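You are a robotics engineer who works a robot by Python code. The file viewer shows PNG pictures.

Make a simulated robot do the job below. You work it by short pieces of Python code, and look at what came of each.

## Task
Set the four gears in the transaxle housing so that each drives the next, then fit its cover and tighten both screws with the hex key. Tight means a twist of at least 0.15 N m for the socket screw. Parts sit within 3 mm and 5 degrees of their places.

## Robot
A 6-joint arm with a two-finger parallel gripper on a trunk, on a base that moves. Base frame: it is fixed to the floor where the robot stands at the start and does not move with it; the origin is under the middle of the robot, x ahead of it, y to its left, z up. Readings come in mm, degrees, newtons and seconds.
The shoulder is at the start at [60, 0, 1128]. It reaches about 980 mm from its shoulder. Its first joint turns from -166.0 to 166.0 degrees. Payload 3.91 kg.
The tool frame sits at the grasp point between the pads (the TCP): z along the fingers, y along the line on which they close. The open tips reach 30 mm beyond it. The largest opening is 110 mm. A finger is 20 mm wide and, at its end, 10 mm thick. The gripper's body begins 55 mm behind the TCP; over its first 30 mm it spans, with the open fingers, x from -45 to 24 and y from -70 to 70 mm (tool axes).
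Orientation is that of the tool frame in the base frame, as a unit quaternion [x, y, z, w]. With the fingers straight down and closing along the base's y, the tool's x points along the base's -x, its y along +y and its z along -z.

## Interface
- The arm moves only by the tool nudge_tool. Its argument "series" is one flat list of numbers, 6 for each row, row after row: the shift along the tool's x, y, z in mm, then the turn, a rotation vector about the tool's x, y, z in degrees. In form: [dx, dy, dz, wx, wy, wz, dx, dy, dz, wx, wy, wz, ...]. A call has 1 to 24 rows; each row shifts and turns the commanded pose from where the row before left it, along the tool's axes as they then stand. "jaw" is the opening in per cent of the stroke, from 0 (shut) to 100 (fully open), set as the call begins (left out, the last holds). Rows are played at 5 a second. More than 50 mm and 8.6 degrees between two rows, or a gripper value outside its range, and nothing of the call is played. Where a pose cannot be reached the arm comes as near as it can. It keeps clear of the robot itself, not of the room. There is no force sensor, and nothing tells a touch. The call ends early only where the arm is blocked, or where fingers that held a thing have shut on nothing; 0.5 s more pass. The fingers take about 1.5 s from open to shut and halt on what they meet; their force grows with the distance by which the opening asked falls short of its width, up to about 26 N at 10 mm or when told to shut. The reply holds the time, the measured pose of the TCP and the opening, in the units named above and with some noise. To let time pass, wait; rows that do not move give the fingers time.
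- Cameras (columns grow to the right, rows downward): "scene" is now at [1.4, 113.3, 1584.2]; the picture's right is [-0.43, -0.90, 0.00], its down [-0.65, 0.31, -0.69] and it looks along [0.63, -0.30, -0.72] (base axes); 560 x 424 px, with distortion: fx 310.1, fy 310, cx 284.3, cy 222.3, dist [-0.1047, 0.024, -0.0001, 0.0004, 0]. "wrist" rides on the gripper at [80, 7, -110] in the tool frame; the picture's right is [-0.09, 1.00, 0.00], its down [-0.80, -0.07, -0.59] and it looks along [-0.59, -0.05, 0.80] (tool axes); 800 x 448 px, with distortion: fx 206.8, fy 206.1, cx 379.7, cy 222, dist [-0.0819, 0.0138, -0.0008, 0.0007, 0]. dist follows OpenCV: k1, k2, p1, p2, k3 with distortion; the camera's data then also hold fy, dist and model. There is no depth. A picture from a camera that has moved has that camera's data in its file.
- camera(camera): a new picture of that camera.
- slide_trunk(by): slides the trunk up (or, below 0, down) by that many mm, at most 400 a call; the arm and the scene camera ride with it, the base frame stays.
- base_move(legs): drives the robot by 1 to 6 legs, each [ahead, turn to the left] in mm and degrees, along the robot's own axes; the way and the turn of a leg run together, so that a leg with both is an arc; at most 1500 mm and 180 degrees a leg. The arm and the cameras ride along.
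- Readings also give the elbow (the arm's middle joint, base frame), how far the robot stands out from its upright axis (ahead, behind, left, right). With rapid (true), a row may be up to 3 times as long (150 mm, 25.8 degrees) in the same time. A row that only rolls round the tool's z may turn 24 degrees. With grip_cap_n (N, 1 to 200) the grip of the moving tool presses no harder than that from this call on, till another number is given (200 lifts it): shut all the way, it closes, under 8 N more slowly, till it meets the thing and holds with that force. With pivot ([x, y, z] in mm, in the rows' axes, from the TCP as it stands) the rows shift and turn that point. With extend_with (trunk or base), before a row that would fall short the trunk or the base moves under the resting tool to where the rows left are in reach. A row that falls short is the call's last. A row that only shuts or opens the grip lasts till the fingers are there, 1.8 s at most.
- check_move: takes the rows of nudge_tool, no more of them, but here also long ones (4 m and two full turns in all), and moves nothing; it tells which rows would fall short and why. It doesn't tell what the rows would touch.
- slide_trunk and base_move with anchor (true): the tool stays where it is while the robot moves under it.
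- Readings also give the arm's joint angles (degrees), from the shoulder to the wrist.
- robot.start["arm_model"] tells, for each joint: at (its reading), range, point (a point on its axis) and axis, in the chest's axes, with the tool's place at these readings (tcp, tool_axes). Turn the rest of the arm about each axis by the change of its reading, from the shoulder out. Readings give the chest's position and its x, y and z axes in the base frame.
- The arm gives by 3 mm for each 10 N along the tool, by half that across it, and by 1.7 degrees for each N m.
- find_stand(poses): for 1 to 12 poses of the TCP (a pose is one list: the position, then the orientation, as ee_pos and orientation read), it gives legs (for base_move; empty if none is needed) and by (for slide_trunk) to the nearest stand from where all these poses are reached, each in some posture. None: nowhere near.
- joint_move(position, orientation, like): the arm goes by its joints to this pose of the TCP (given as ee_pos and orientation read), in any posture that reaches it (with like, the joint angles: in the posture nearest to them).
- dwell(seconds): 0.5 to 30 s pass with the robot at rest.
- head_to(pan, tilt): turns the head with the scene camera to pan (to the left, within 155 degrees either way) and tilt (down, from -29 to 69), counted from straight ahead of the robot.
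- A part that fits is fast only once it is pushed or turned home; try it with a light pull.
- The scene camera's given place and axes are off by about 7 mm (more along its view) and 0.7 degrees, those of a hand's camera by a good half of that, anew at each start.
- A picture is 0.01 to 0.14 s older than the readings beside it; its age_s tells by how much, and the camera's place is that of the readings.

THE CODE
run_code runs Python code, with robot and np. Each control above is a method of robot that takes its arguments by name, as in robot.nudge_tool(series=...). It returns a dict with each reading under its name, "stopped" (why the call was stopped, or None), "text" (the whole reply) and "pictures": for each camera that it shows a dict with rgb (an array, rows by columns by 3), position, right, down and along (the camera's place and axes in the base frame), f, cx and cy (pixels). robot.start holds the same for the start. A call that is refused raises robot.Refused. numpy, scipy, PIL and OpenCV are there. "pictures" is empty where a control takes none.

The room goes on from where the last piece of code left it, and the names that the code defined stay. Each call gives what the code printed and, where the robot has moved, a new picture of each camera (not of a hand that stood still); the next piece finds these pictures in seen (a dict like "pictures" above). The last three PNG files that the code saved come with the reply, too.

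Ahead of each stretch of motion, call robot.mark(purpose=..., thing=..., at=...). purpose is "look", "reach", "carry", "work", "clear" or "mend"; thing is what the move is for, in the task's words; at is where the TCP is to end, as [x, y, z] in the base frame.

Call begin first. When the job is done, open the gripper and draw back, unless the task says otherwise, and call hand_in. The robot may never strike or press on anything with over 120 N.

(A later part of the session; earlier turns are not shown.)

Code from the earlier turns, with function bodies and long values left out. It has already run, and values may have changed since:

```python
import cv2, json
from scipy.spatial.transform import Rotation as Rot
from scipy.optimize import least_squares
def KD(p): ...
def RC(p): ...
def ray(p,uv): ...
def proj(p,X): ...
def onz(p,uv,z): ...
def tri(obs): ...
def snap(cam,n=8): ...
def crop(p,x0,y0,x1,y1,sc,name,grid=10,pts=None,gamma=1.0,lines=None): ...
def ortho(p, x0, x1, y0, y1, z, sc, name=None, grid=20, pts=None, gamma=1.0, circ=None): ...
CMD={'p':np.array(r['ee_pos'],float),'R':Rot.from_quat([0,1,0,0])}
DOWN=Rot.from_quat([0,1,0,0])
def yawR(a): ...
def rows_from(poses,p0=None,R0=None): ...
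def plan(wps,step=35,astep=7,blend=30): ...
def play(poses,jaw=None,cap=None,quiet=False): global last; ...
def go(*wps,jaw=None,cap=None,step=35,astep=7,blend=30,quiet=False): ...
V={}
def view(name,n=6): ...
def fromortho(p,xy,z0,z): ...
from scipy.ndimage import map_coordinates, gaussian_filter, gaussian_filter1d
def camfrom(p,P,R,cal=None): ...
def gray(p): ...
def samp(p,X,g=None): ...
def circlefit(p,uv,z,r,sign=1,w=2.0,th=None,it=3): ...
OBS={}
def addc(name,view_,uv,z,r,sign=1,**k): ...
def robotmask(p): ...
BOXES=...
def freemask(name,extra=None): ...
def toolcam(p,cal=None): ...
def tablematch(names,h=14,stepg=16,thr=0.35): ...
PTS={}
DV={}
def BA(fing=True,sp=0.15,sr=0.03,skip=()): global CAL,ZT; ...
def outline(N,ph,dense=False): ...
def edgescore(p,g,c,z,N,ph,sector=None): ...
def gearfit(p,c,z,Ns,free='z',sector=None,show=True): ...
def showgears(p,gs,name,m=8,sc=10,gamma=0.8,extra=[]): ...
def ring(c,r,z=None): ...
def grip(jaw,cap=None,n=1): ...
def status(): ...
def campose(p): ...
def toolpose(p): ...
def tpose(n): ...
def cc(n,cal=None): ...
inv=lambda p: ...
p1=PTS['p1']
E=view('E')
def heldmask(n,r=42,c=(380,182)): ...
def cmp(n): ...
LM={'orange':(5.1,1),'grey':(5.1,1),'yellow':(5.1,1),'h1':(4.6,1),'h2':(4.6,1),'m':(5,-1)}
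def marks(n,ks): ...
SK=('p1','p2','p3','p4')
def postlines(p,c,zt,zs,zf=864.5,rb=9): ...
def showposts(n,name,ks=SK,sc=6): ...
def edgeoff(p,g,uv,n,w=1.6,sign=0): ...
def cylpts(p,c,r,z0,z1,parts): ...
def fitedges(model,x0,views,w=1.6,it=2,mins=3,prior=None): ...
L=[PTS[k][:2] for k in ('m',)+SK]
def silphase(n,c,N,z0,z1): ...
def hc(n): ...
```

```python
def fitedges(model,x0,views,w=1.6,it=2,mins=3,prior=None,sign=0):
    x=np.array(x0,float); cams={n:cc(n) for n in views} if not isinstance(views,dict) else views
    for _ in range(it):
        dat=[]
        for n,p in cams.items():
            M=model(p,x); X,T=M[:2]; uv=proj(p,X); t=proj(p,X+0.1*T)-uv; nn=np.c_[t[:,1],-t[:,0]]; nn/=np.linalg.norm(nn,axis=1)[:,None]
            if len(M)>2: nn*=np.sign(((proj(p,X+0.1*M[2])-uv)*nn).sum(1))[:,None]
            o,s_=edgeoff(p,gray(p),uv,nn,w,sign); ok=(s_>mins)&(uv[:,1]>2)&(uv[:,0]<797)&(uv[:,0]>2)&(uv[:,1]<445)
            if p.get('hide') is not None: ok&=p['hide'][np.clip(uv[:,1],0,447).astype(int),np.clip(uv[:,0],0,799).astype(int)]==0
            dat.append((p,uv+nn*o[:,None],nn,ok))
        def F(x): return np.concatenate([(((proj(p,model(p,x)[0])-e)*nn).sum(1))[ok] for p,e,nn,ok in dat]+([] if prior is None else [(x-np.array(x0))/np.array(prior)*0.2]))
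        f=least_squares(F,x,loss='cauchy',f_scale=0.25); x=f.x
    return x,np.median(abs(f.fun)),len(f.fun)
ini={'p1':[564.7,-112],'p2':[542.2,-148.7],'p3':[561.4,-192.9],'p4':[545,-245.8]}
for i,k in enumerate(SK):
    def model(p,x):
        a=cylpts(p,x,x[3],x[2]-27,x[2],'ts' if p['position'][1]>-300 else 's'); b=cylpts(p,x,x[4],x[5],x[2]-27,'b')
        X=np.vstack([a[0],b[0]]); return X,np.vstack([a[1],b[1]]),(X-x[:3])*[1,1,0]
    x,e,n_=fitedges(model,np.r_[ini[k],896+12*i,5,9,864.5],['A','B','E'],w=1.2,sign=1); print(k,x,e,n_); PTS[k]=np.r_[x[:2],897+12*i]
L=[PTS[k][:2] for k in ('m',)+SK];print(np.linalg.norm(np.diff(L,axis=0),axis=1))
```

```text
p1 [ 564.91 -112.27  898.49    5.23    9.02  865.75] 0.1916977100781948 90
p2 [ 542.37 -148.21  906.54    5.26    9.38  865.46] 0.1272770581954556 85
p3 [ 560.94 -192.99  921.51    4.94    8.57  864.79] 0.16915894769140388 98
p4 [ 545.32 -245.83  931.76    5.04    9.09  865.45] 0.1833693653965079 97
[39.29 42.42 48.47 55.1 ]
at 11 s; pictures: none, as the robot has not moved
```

```python
for k,v in dict(p1=(564.8,-112.0),p2=(542.2,-148.6),p3=(561.2,-192.9),p4=(545.2,-245.8)).items(): PTS[k][:2]=v
def meshphase(c0,N0,ph0,c1,N1):
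    th=np.degrees(np.arctan2(c1[1]-c0[1],c1[0]-c0[0])); fr=(th-ph0)/(360/N0)
    return (th+180+(fr+0.5)*360/N1)%(360/N1)
def near(a,per,t): return a+per*np.round((t-a)/per)
def rz(a,v): return Rot.from_euler('z',a,degrees=True).apply(v)
def locate(n,ks,sp=1.5,sr=0.12,w=2.5):
    ob={}
    for it in range(2):
        for k in ks:
            u,c,rr,e=circlefit(cc(n),proj(cc(n),PTS[k])[0],PTS[k][2],*LM[k],w=w if it==0 else 1.5); ob[k]=u
        P,R=toolpose(V[n])
        def F(e):
            c=camfrom(V[n],P+e[:3],Rot.from_rotvec(np.radians(e[3:]))*R)
            return np.r_[(proj(c,[PTS[k] for k in ks])-np.array([ob[k] for k in ks])).ravel()/0.12,e[:3]/sp,e[3:]/sr]
        f=least_squares(F,np.zeros(6),loss='soft_l1',f_scale=2); DV[n]=f.x
    for k in ks: OBS.setdefault(k,{})[n]=ob[k]
    print('res',f.fun[:-6]*0.12); cmp(n); return tpose(n)
_view=view
def view(name,n=6):
    p=_view(name,n); p['contact']=True; return p
yaw1=near(meshphase(PTS['m'],11,6.5,PTS['p1'],28)-1.85,360/28,30); off1=np.array([-0.55,0,-44.9])
T1=PTS['p1']+[0,0,4]-rz(yaw1,off1);print(yaw1,T1)
go((T1+[8,-9,12],yawR(yaw1+1)),(T1,yawR(yaw1)),step=25)
F_=view('F');heldmask('F')
P,R=locate('F',['h1','h2','m','orange'])
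print('gear bottom - post top',P+(R*DOWN.inv()).apply(off1)-PTS['p1'])
crop(F_,290,90,490,230,7,'a.png')
```

```text
26.17046613563129 [ 565.29 -111.76  945.9 ]
t 11.9 cmd [ 565.29 -111.76  945.9 ] err [0.91 1.06 1.8 ] rot [0.09 0.14 0.07] open 24.7 q [17.8, 23.1, 0.0, 134.8, -0.1, 22.2, -44.0]
res [-0.18  0.28  0.   -0.12 -0.02  0.13  0.41 -0.84]
F cam [ 1.03 -0.53 -0.16] [0.11 0.17 0.04] ee [0.91 1.06 1.8 ] vis [ 0.09 -0.99  1.51] [ 0.12  0.24 -0.09]
gear bottom - post top [-0.1  -0.9   5.51]
at 12 s; pictures: scene, wrist, a.png
```

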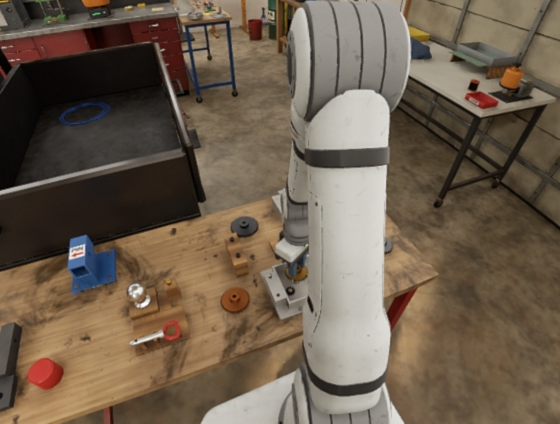

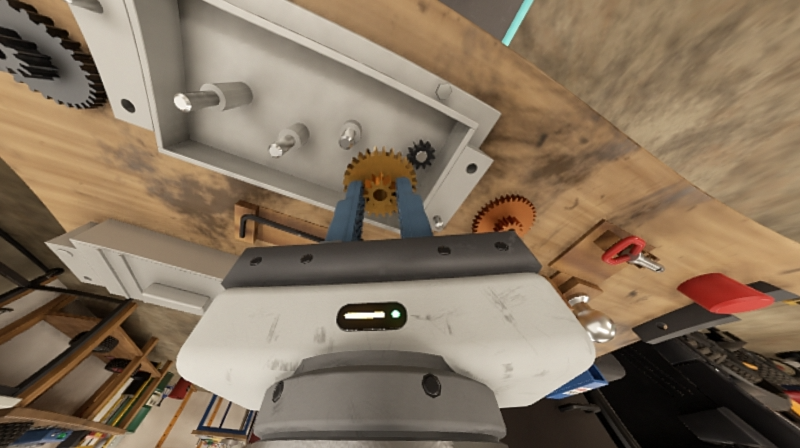

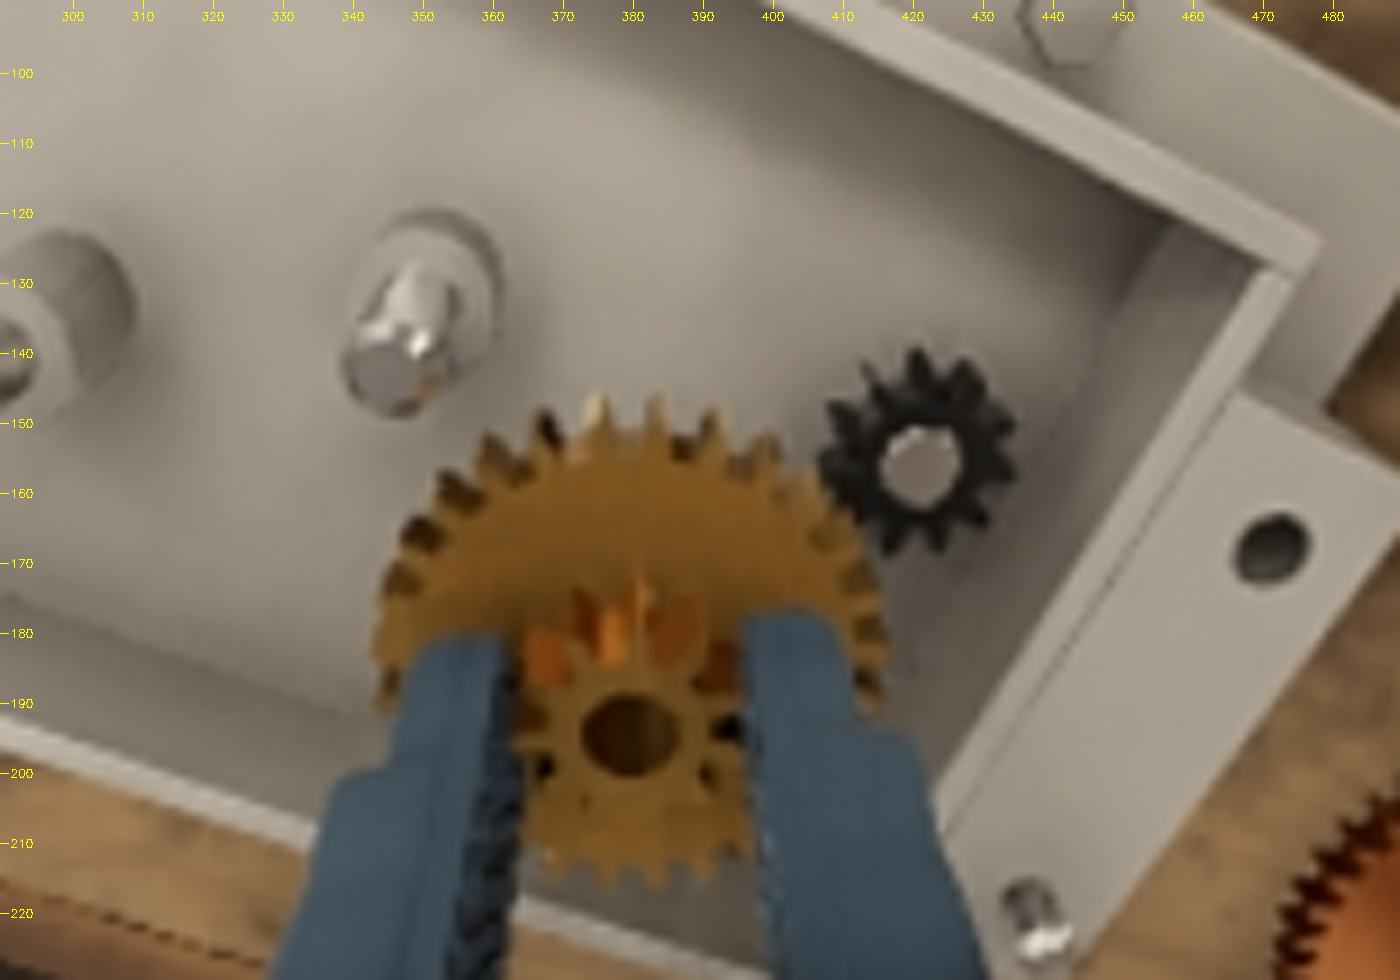

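```python
del OBS['orange']['F']
P,R=locate('F',['h1','h2','m'])
d=P+(R*DOWN.inv()).apply(off1)-PTS['p1'];print(d)
c0=CMD['p']-[d[0],d[1],0]
play([(c0+[0,0,-z],CMD['R']) for z in (2,4.5,7,10,13)])
G=view('G');heldmask('G')
P,R=locate('G',['h1','h2','m']);print(P+(R*DOWN.inv()).apply(off1)-PTS['p1'])
print(circlefit(hc('G'),(379.3,194.7),-20.9,5.1))
crop(G,290,90,490,230,7,'a.png')
```

```text
res [-0.04  0.07 -0.01 -0.01  0.04 -0.06]
F cam [ 1.03 -0.53 -0.16] [0.11 0.17 0.04] ee [0.91 1.06 1.8 ] vis [ 0.19 -0.91  1.42] [ 0.09  0.18 -0.16]
[ 0.05 -0.84  5.42]
t 13.2 cmd [ 565.24 -110.92  932.9 ] err [ 0.66 -0.58 -0.8 ] rot [-0.14  0.09  0.18] open 24.7 q [17.7, 25.3, 0.0, 134.9, -0.1, 19.9, -43.8]
res [ 0.07 -0.07  0.01 -0.04 -0.08  0.13]
G cam [ 0.97 -0.68 -0.26] [-0.05  0.18  0.18] ee [ 0.66 -0.58 -0.8 ] vis [ 0.27 -0.64  0.17] [-0.    0.1   0.05]
[ 0.14  0.19 -8.83]
(array([379.58, 194.67]), array([ -0.83,   0.11, -20.9 ]), np.float64(5.0958006380661525), np.float64(0.0513969819382627))
at 13 s; pictures: scene, wrist, a.png
```

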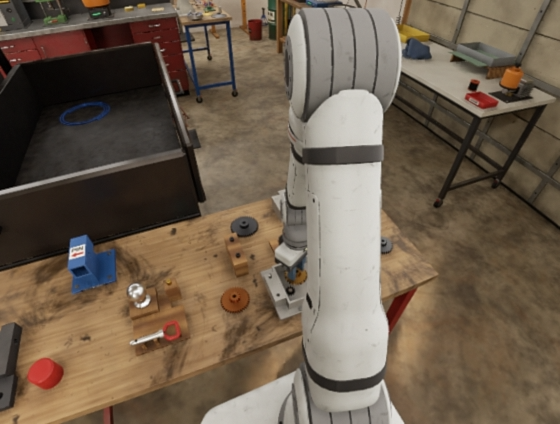

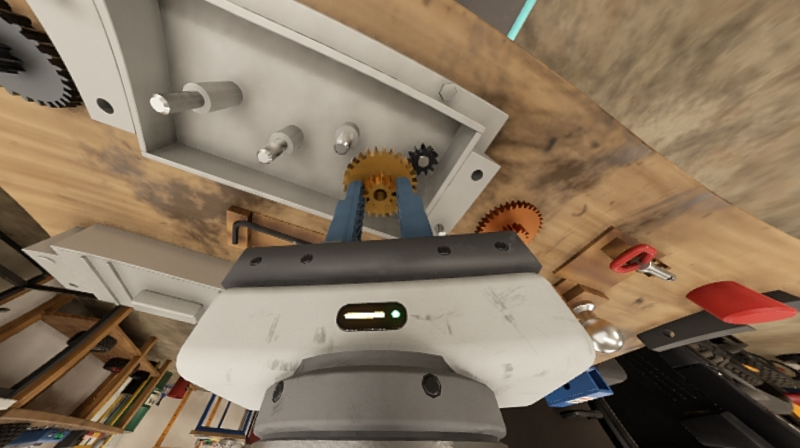

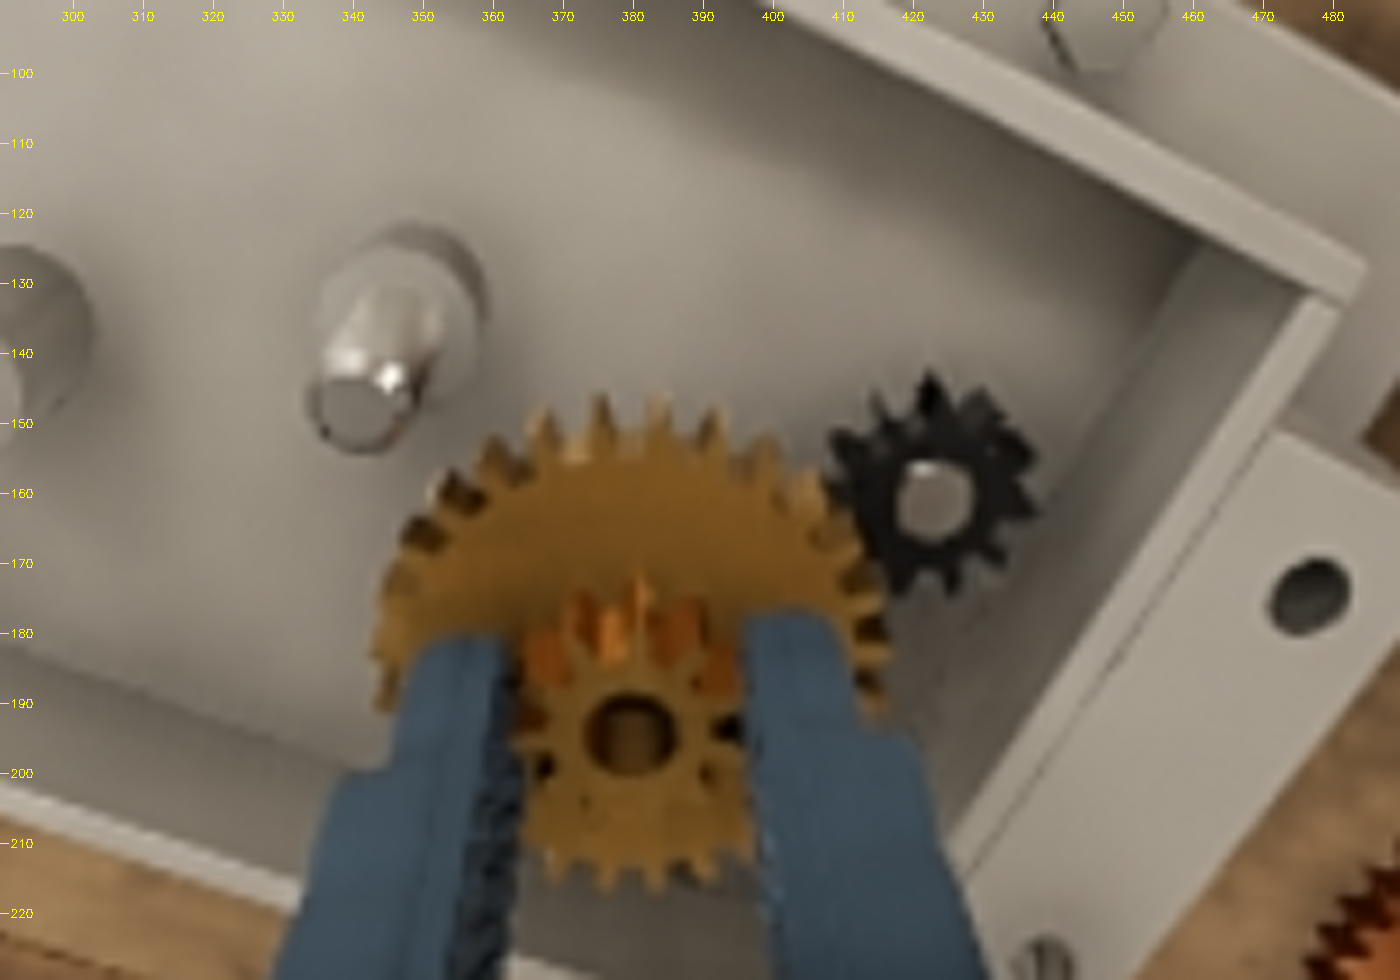

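```python
c0=CMD['p'].copy()
play([(c0+[0,0,-z],CMD['R']) for z in (4,8,11,14,17,19,20)])
H=view('H');heldmask('H')
P,R=locate('H',['h1','h2','m']);print(P+(R*DOWN.inv()).apply(off1))
print(circlefit(hc('H'),(379.3,194.7),-20.9,5.1)); gearfit(hc('H'),[-.5,0,0],-34.9,[28],'xy',sector=(110,250))
crop(H,290,90,490,230,7,'a.png')
```

```text
t 14.7 cmd [ 565.24 -110.92  912.9 ] err [-0.44 -1.28  1.6 ] rot [-0.03  0.11  0.18] open 24.7 q [17.7, 28.2, 0.0, 134.9, -0.1, 17.0, -43.9]
res [ 0.   -0.08  0.   -0.03 -0.01  0.13]
H cam [ 1.58 -1.7   1.76] [0.06 0.14 0.16] ee [-0.44 -1.28  1.6 ] vis [ 0.52 -0.8   1.57] [0.06 0.08 0.02]
[ 565.21 -111.92  869.57]
(array([379.29, 195.6 ]), array([ -0.07,  -0.17, -20.9 ]), np.float64(5.953587487732469), np.float64(0.43236395016229245))
N 28 score 5.46 [-0.4   0.04] z -34.90 ph 2.55
at 15 s; pictures: scene, wrist, a.png
```

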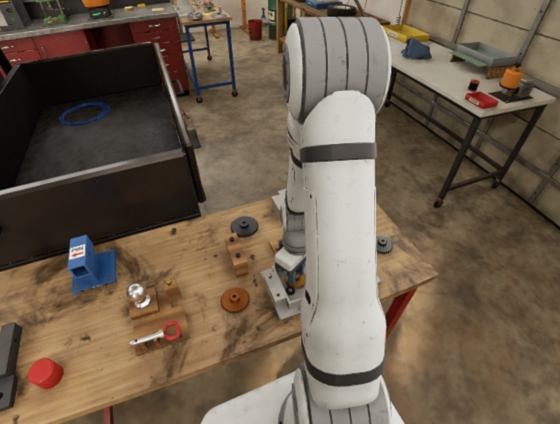

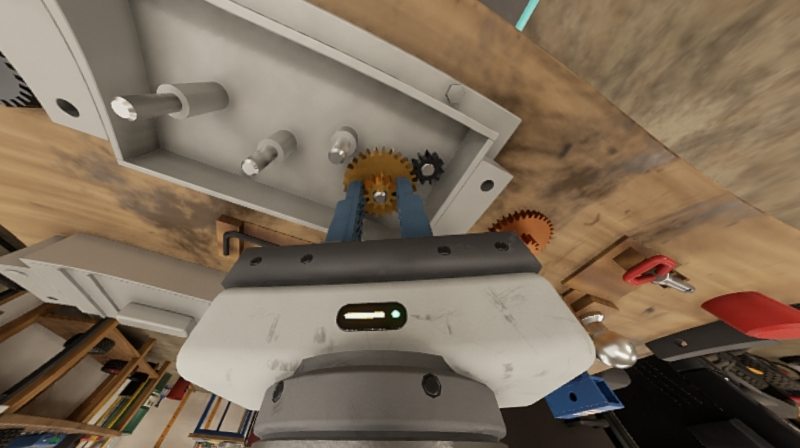

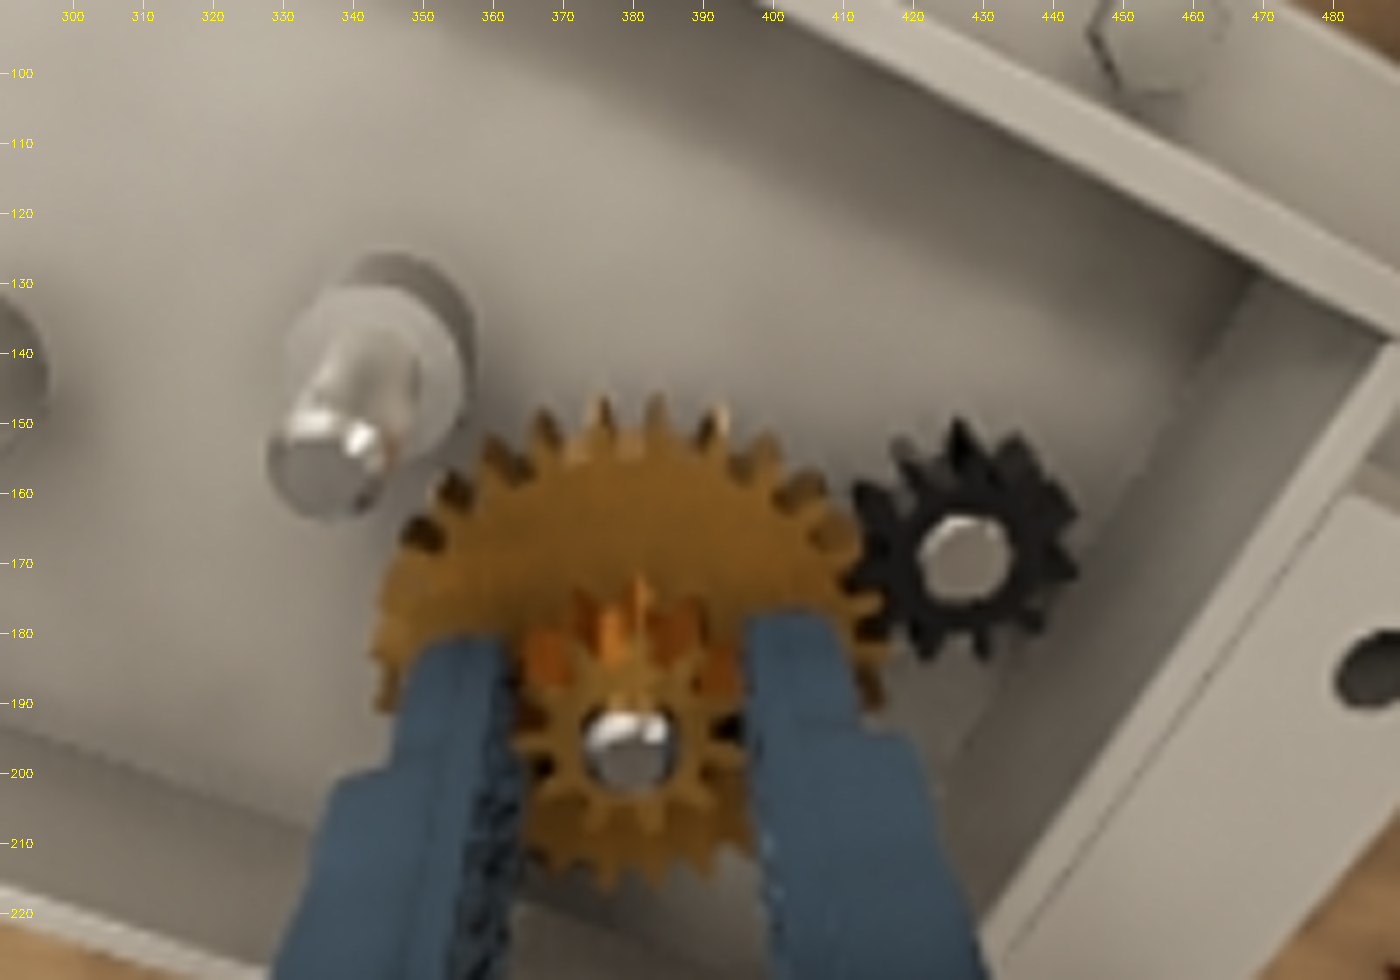

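```python
robot.mark(purpose='clear',thing='yellow gear',at=[565,-111,975])
grip(38)
g_=PTS['grey']
robot.mark(purpose='reach',thing='small grey gear',at=[g_[0],g_[1],902])
go(([566,-113,985],),([g_[0],g_[1]+3,985],yawR(6.1)),([g_[0],g_[1],901.5],),step=45,blend=45)
I_=view('I');BOXES.pop('yellow')
P,R=locate('I',['grey','h2']);print(P-g_)
crop(I_,310,130,450,240,9,'a.png')
```

```text
t 15.7 cmd [ 565.24 -110.92  912.9 ] err [ 0.16 -1.28 -0.1 ] rot [-0.03  0.11  0.18] open 41.6 q [17.7, 28.4, 0.0, 134.9, -0.1, 16.9, -43.8]
t 18.5 cmd [ 576.49 -403.42  901.5 ] err [0.21 1.32 1.  ] rot [-0.12  0.11 -0.14] open 41.6 q [48.3, 43.3, 0.0, 102.7, -0.1, 34.1, -54.3]
res [-0.    0.03 -0.   -0.03]
I cam [ 0.39 -0.08  0.22] [ 0.06  0.13 -0.02] ee [0.21 1.32 1.  ] vis [0.8  0.31 0.42] [-0.06  0.11 -0.03]
[ 0.8   0.31 20.79]
at 19 s; pictures: scene, wrist, a.png
```

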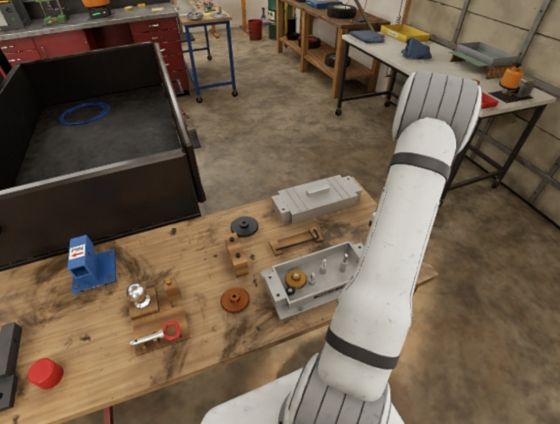

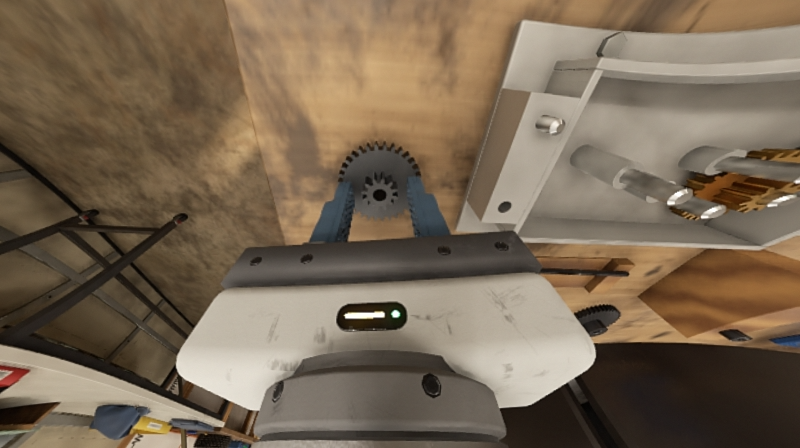

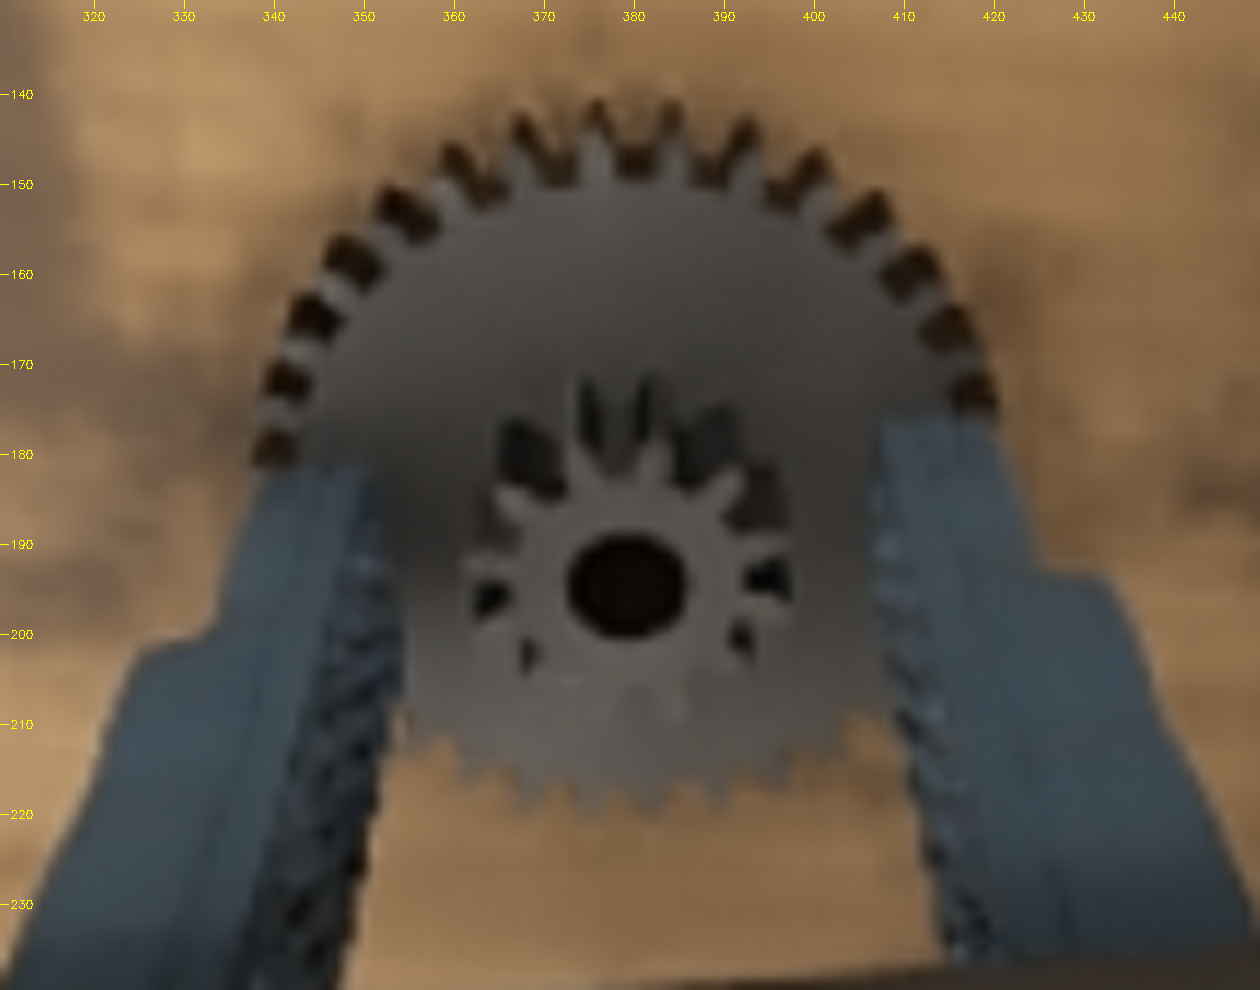

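```python
ypn=gearfit(cc('H'),PTS['p1'],893.5,[11],'xy')
grip(0)
J=view('J');u,c,rr,e=circlefit(hc('J'),(379.3,194.7),-20.8,5.1);print(c,rr,e)
w2=gearfit(hc('J'),c,-34.8,[32],'xy',sector=(110,250));pn2=gearfit(hc('J'),c,-20.8,[12],'xy')
off2=np.r_[(c[:2]+w2[0])/2,-44.8]
yaw2=near(meshphase(PTS['p1'],11,2.3,PTS['p2'],32)-w2[3],360/32,3)
T2=PTS['p2']+[0,0,4]-rz(yaw2,off2);print(yaw2,T2)
if abs(ypn[3]-2.3)<2 and 25<last['opening']<29:
    robot.mark(purpose='carry',thing='small grey gear',at=[T2[0],T2[1],926])
    go(([576,-403,990],),([T2[0],T2[1],994],yawR(yaw2)),(T2,),step=45,blend=35)
    K_=view('K');heldmask('K',48)
    P,R=locate('K',['h1','h2','m']);d=P+(R*DOWN.inv()).apply(off2)-PTS['p2'];print(d)
    crop(K_,290,90,490,230,7,'a.png')
```

```text
N 11 score 10.04 [ 565.05 -112.06] z 893.50 ph 1.48
t 19.3 cmd [ 576.49 -403.42  901.5 ] err [-0.29  1.42  1.4 ] rot [-0.12  0.11 -0.14] open 26.8 q [48.3, 43.2, 0.0, 102.7, -0.2, 34.1, -54.2]
[ -0.54  -0.15 -20.8 ] 5.008508221569476 0.10227376714083336
N 32 score 18.95 [-0.01 -0.19] z -34.80 ph -0.41
N 12 score 11.20 [-0.4  -0.12] z -20.80 ph 14.89
-0.783013990643985 [ 542.48 -148.44  957.8 ]
t 22.0 cmd [ 542.48 -148.44  957.8 ] err [-0.48  0.74  0.  ] rot [-0.12 -0.11 -0.13] open 26.5 q [24.3, 20.6, 0.0, 136.3, -0.4, 23.1, -23.1]
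res [-0.03  0.02  0.01  0.06  0.03 -0.09]
K cam [-0.64  1.28  1.51] [-0.05  0.07 -0.12] ee [-0.48  0.74  0.  ] vis [-0.1   1.64  0.05] [-0.2  -0.02  0.23]
[-0.09  1.49  4.05]
at 22 s; pictures: scene, wrist, a.png
```

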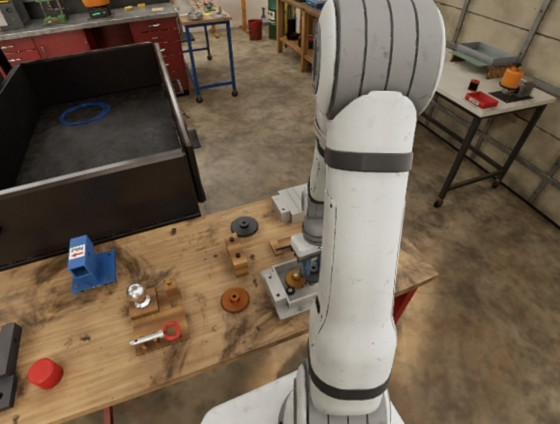

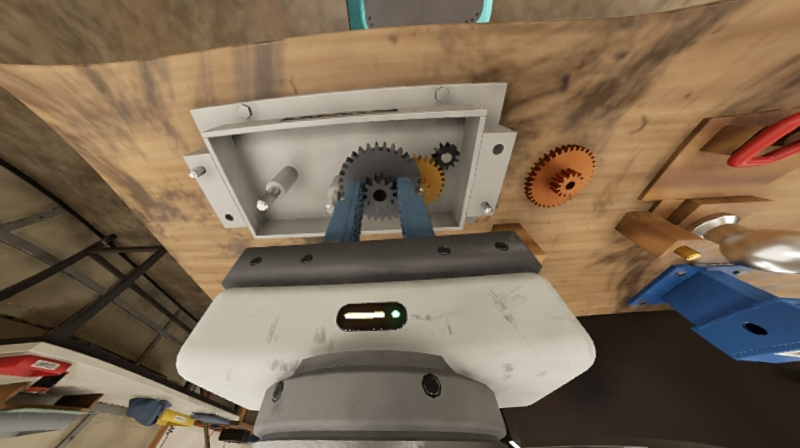

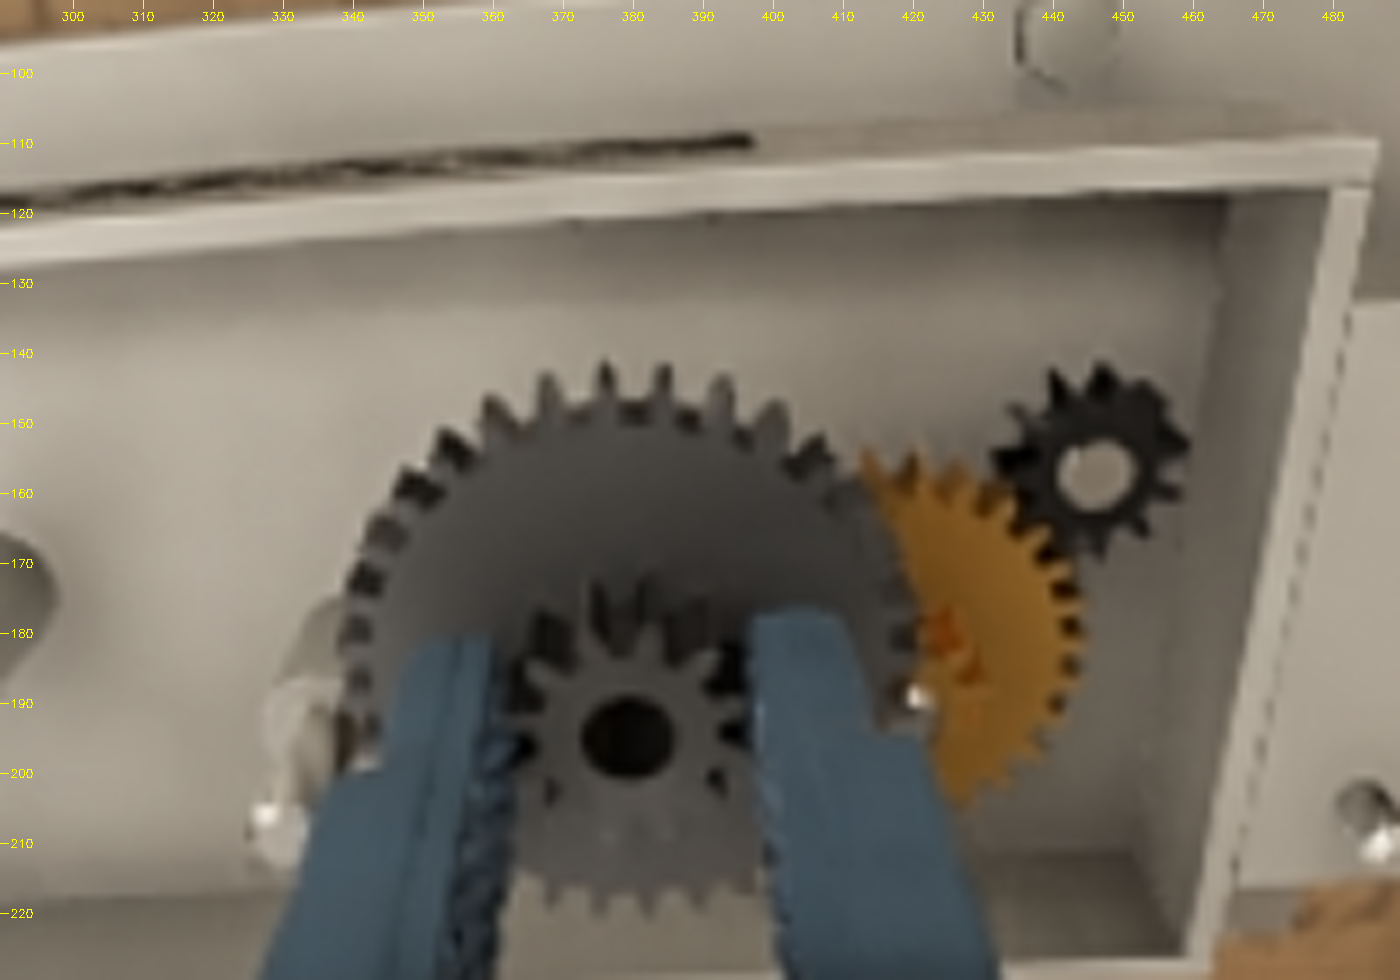

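```python
u,c,rr,e=circlefit(hc('K'),(379.3,194.7),-20.8,5.1);print(c,rr,e)
gearfit(cc('K'),PTS['p1'],879.5,[28],'xy',sector=(40,190))
P,R=locate('K',['h1','h2','m','orange']);d=P+(R*DOWN.inv()).apply(off2)-PTS['p2'];print(d)
c0=CMD['p']-[d[0],d[1],0]
play([(c0+[0,0,-z],CMD['R']) for z in (1.2,3,6,9,12)])
L_=view('L');heldmask('L',48)
P,R=locate('L',['h1','h2','m','orange']);d=P+(R*DOWN.inv()).apply(off2)-PTS['p2'];print(d)
u,c2,rr,e=circlefit(hc('L'),(379.3,194.7),-20.8,5.1);print(c2,rr,e)
if d[2]<-6 and np.linalg.norm(c2-c)<0.6:
    c0=CMD['p'].copy()
    play([(c0+[0,0,-z],CMD['R']) for z in (4,8,11,14,17,19,20.5)])
    M_=view('M');heldmask('M',48)
    P,R=locate('M',['h1','h2','m','orange']);print(P+(R*DOWN.inv()).apply(off2))
    gearfit(hc('M'),c,-34.8,[32],'xy',sector=(110,250))
    crop(M_,290,110,490,240,7,'a.png')
```

```text
[ -0.53  -0.16 -20.8 ] 5.0198356044587635 0.12686826956690567
N 28 score 10.60 [ 564.67 -112.1 ] z 879.50 ph 1.38
res [-0.14  0.13 -0.01 -0.    0.08 -0.04  0.08 -0.1 ]
K cam [-0.64  1.28  1.51] [-0.05  0.07 -0.12] ee [-0.48  0.74  0.  ] vis [-0.2   1.25  0.38] [-0.04  0.01  0.33]
[-0.2   1.22  4.38]
t 23.2 cmd [ 542.68 -149.65  945.8 ] err [-0.28 -0.45  1.4 ] rot [ 0.11 -0.12 -0.02] open 26.5 q [24.7, 22.6, 0.0, 136.3, 0.1, 21.2, -24.0]
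res [-0.02  0.05 -0.03 -0.08  0.03  0.16  0.03 -0.16]
L cam [-1.09  0.87 -0.47] [0.15 0.11 0.02] ee [-0.28 -0.45  1.4 ] vis [-0.67  0.94  0.62] [ 0.15  0.04 -0.02]
[-0.5  -0.16 -7.38]
[ -0.33  -0.21 -20.8 ] 4.936354820807057 0.14328689543364748
t 24.8 cmd [ 542.68 -149.65  925.3 ] err [-0.48  1.25  1.7 ] rot [ 0.    0.   -0.13] open 26.5 q [24.7, 25.7, 0.0, 136.3, -0.1, 18.1, -23.7]
res [ 0.14 -0.02  0.03 -0.03 -0.18  0.07 -0.01 -0.03]
M cam [-0.75  0.72  0.9 ] [ 0.11  0.13 -0.12] ee [-0.48  1.25  1.7 ] vis [-0.42  0.87  1.2 ] [ 0.13  0.1  -0.07]
[ 541.91 -148.85  881.7 ]
N 32 score 6.12 [ 0.04 -0.8 ] z -34.80 ph -0.56
at 25 s; pictures: scene, wrist, a.png
```

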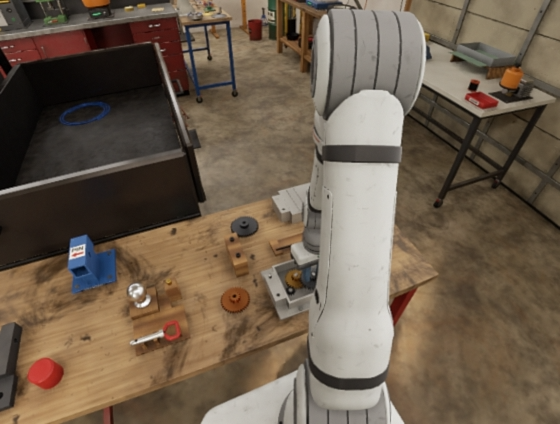

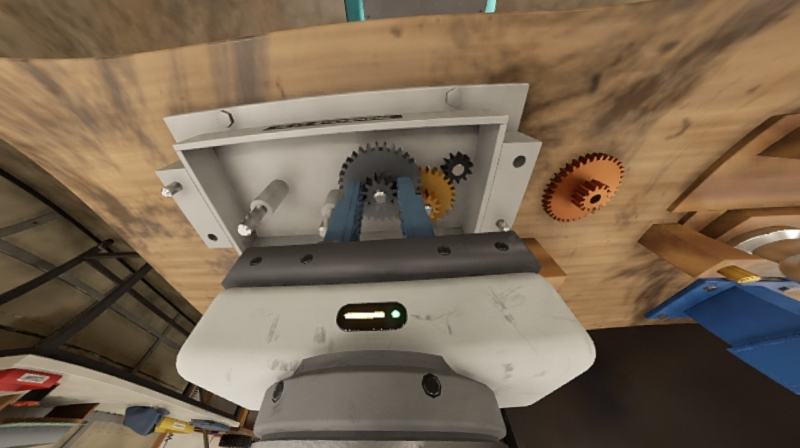

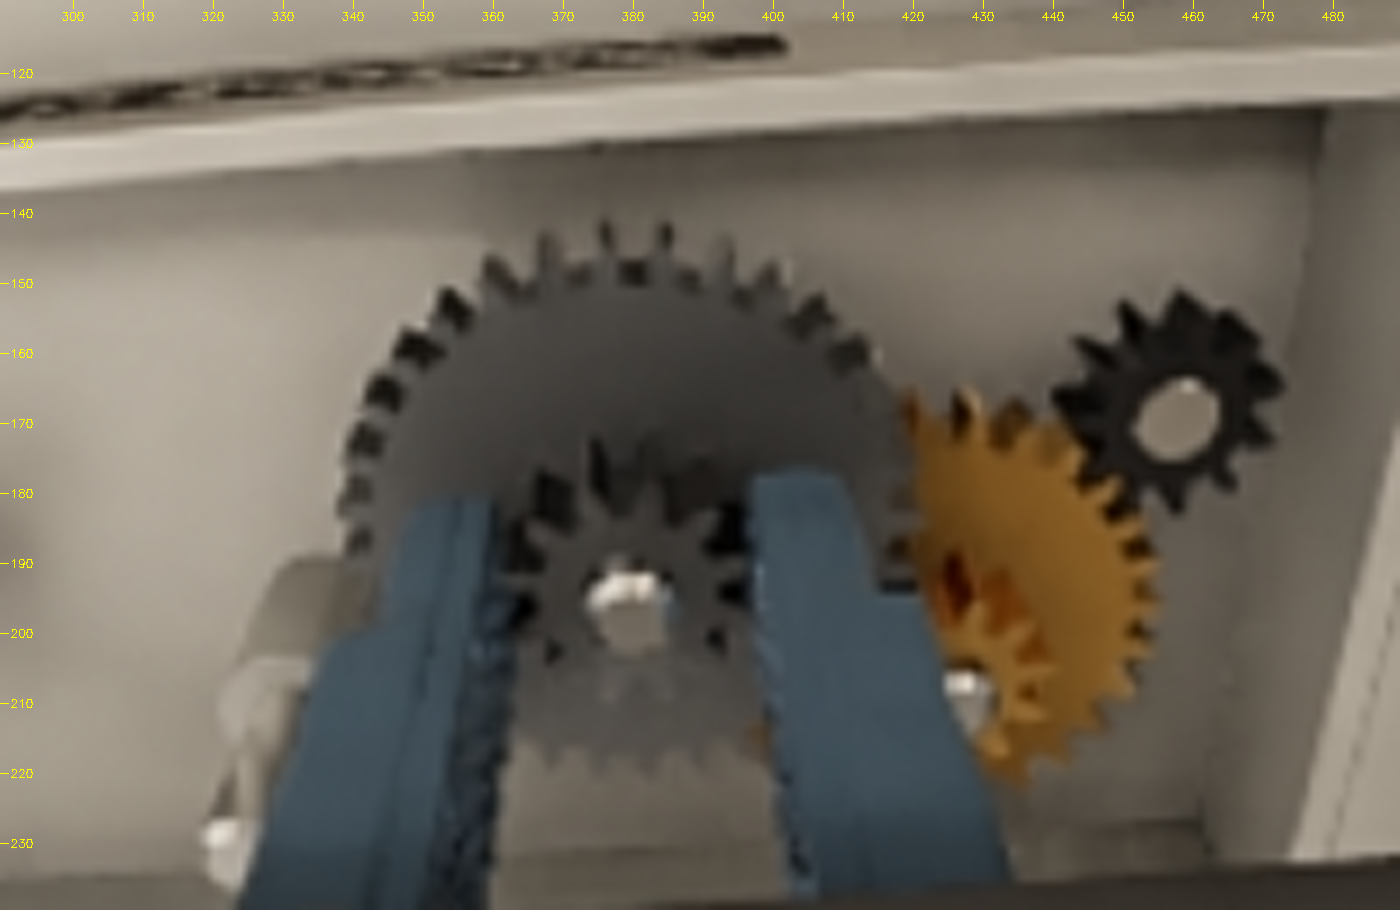

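```python
op=gearfit(cc('K'),PTS['orange'],881.2,[12,13,14],'xy'); ow=gearfit(cc('K'),PTS['orange'],867.3,[35,36,37],'xy')
yo=near(op[3]-90,180/13,0);print(yo)
robot.mark(purpose='clear',thing='small grey gear',at=[542,-149,970])
grip(40)
o_=PTS['orange']
robot.mark(purpose='reach',thing='orange gear',at=[o_[0],o_[1],902])
go(([543,-148,975],),([o_[0],o_[1]-2,975],yawR(yo)),([o_[0],o_[1],901.3],),step=45,blend=40)
N_=view('N');BOXES.pop('grey')
P,R=locate('N',['orange','h1']);print(P-o_)
crop(N_,310,130,450,240,9,'a.png')
```

```text
N 12 score 13.50 [576.74  53.6 ] z 881.20 ph 17.10
N 13 score 14.85 [577.41  54.91] z 881.20 ph 7.09
N 14 score 10.24 [576.84  56.2 ] z 881.20 ph 27.93
N 35 score 10.60 [576.67  54.06] z 867.30 ph 3.74
N 36 score 11.80 [577.52  55.28] z 867.30 ph 0.25
N 37 score 8.84 [578.81  55.56] z 867.30 ph 5.36
0.17087141138019035
t 25.6 cmd [ 542.68 -149.65  925.3 ] err [-0.28 -0.95  0.4 ] rot [ 0.    0.   -0.13] open 43.3 q [24.8, 25.8, 0.0, 136.2, -0.1, 18.1, -23.8]
t 27.9 cmd [577.4   54.98 901.3 ] err [-1.6   0.32  0.7 ] rot [-0.11 -0.23  0.06] open 43.3 q [-8.8, 30.0, 0.0, 135.5, -0.3, 14.3, 9.0]
res [-0.01  0.02  0.   -0.02]
N cam [-1.44  0.13 -0.  ] [-0.1  -0.13 -0.17] ee [-1.6   0.32  0.7 ] vis [-1.9   0.33  0.14] [-0.09 -0.2  -0.1 ]
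[-1.9   0.33 20.3 ]
at 28 s; pictures: scene, wrist, a.png
```

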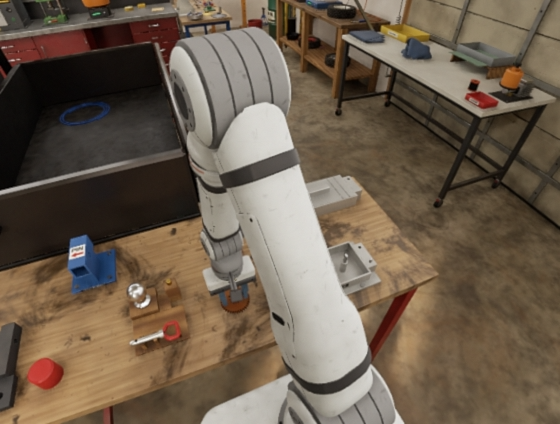

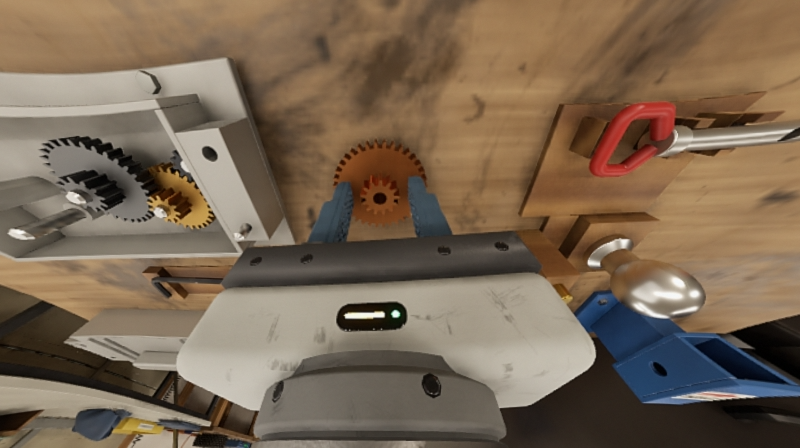

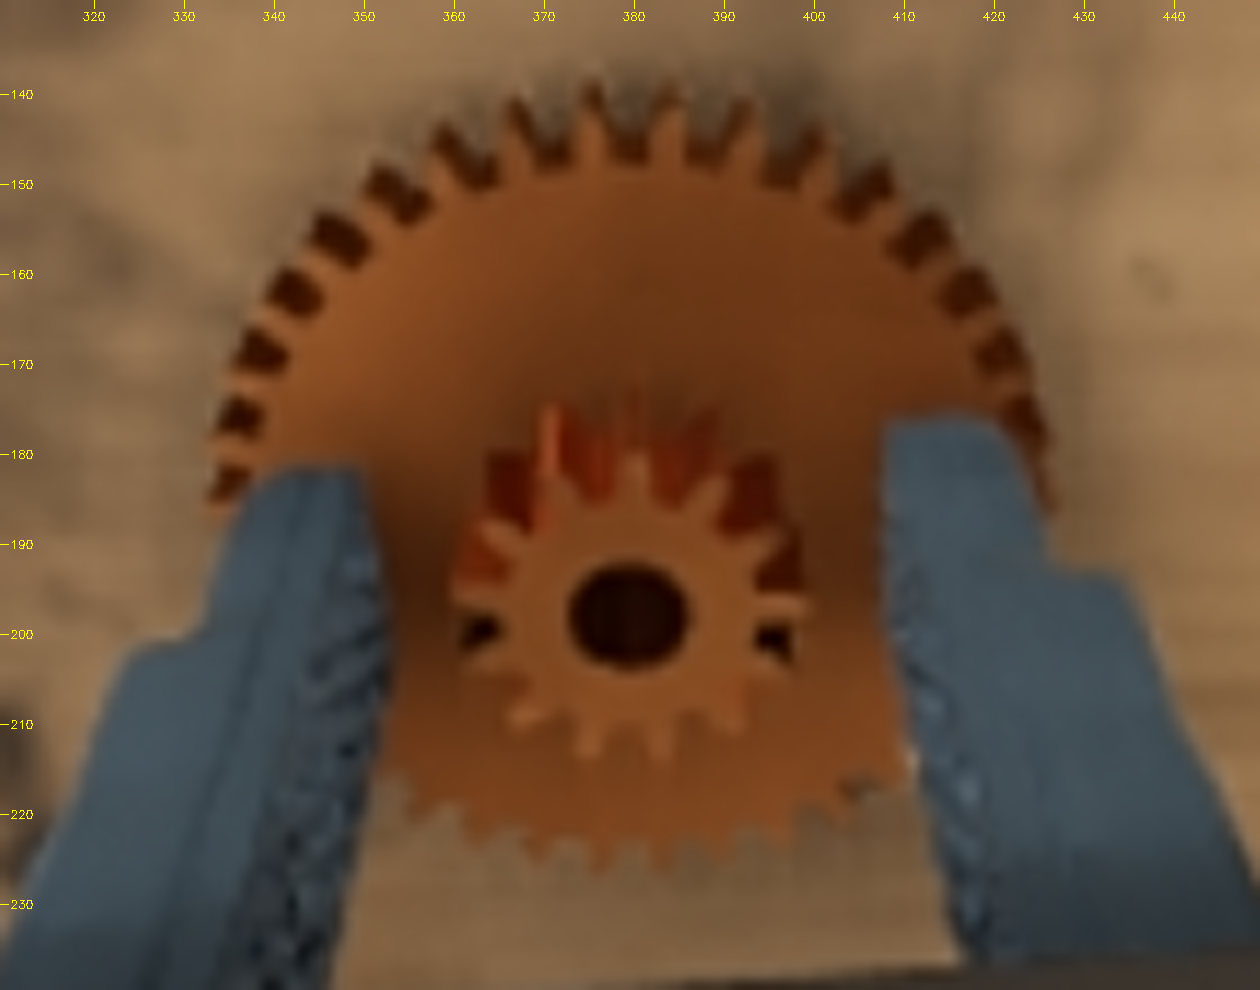

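```python
gpn=gearfit(cc('N'),PTS['p2'],905.5,[12],'xy');gearfit(cc('N'),PTS['p2'],891.5,[32],'xy')
grip(0)
view('O');u,c,rr,e=circlefit(hc('O'),(379.3,198),-20.3,5.1);print(c,rr,e)
w3=gearfit(hc('O'),c,-34.3,[36],'xy',sector=(110,250));pn3=gearfit(hc('O'),c,-20.3,[13],'xy')
off3=np.r_[(c[:2]+w3[0])/2,-44.3]
yaw3=near(meshphase(PTS['p2'],12,14.0,PTS['p3'],36)-w3[3],10,0)
T3=PTS['p3']+[0,0,4]-rz(yaw3,off3);print(yaw3,T3)
if abs(gpn[3]-14)<2.5 and 27<last['opening']<31:
    robot.mark(purpose='carry',thing='orange gear',at=[T3[0],T3[1],937])
    go(([577,55,985],),([T3[0],T3[1],1000],yawR(yaw3)),(T3,),step=45,blend=35)
    view('P');heldmask('P',52)
    P,R=locate('P',['h1','h2','m']);d=P+(R*DOWN.inv()).apply(off3)-PTS['p3'];print(d)
    print(circlefit(hc('P'),(379.3,198),-20.3,5.1))
    crop(V['P'],290,90,490,230,7,'a.png')
```

```text
N 12 score 31.20 [ 542.2  -147.93] z 905.50 ph 13.99
N 32 score 24.82 [ 542.18 -148.82] z 891.50 ph 9.77
t 28.8 cmd [577.4   54.98 901.3 ] err [-1.5   0.42  0.4 ] rot [ 0.   -0.23  0.06] open 28.9 q [-8.8, 30.1, 0.0, 135.5, -0.3, 14.3, 9.0]
[  2.28  -0.42 -20.3 ] 5.134728030039492 0.09734212643717388
N 36 score 15.91 [ 2.54 -0.48] z -34.30 ph -0.00
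N 13 score 11.72 [ 2.32 -0.34] z -20.30 ph 7.09
1.2860731970969586 [ 558.78 -192.51  969.3 ]
t 31.3 cmd [ 558.78 -192.51  969.3 ] err [ 0.42 -0.49  0.7 ] rot [-0.    0.11 -0.14] open 28.9 q [29.4, 22.2, 0.0, 129.8, 0.0, 28.0, -30.5]
res [ 0.06 -0.08  0.01 -0.05 -0.07  0.15]
P cam [ 2.58 -0.08  0.05] [ 0.03  0.03 -0.17] ee [ 0.42 -0.49  0.7 ] vis [1.63 0.23 0.89] [ 0.13  0.05 -0.24]
[1.59 0.32 4.89]
(array([379.25, 198.82]), array([  2.35,  -0.42, -20.3 ]), np.float64(5.135717595985037), np.float64(0.0997164171681102))
at 31 s; pictures: scene, wrist, a.png
```

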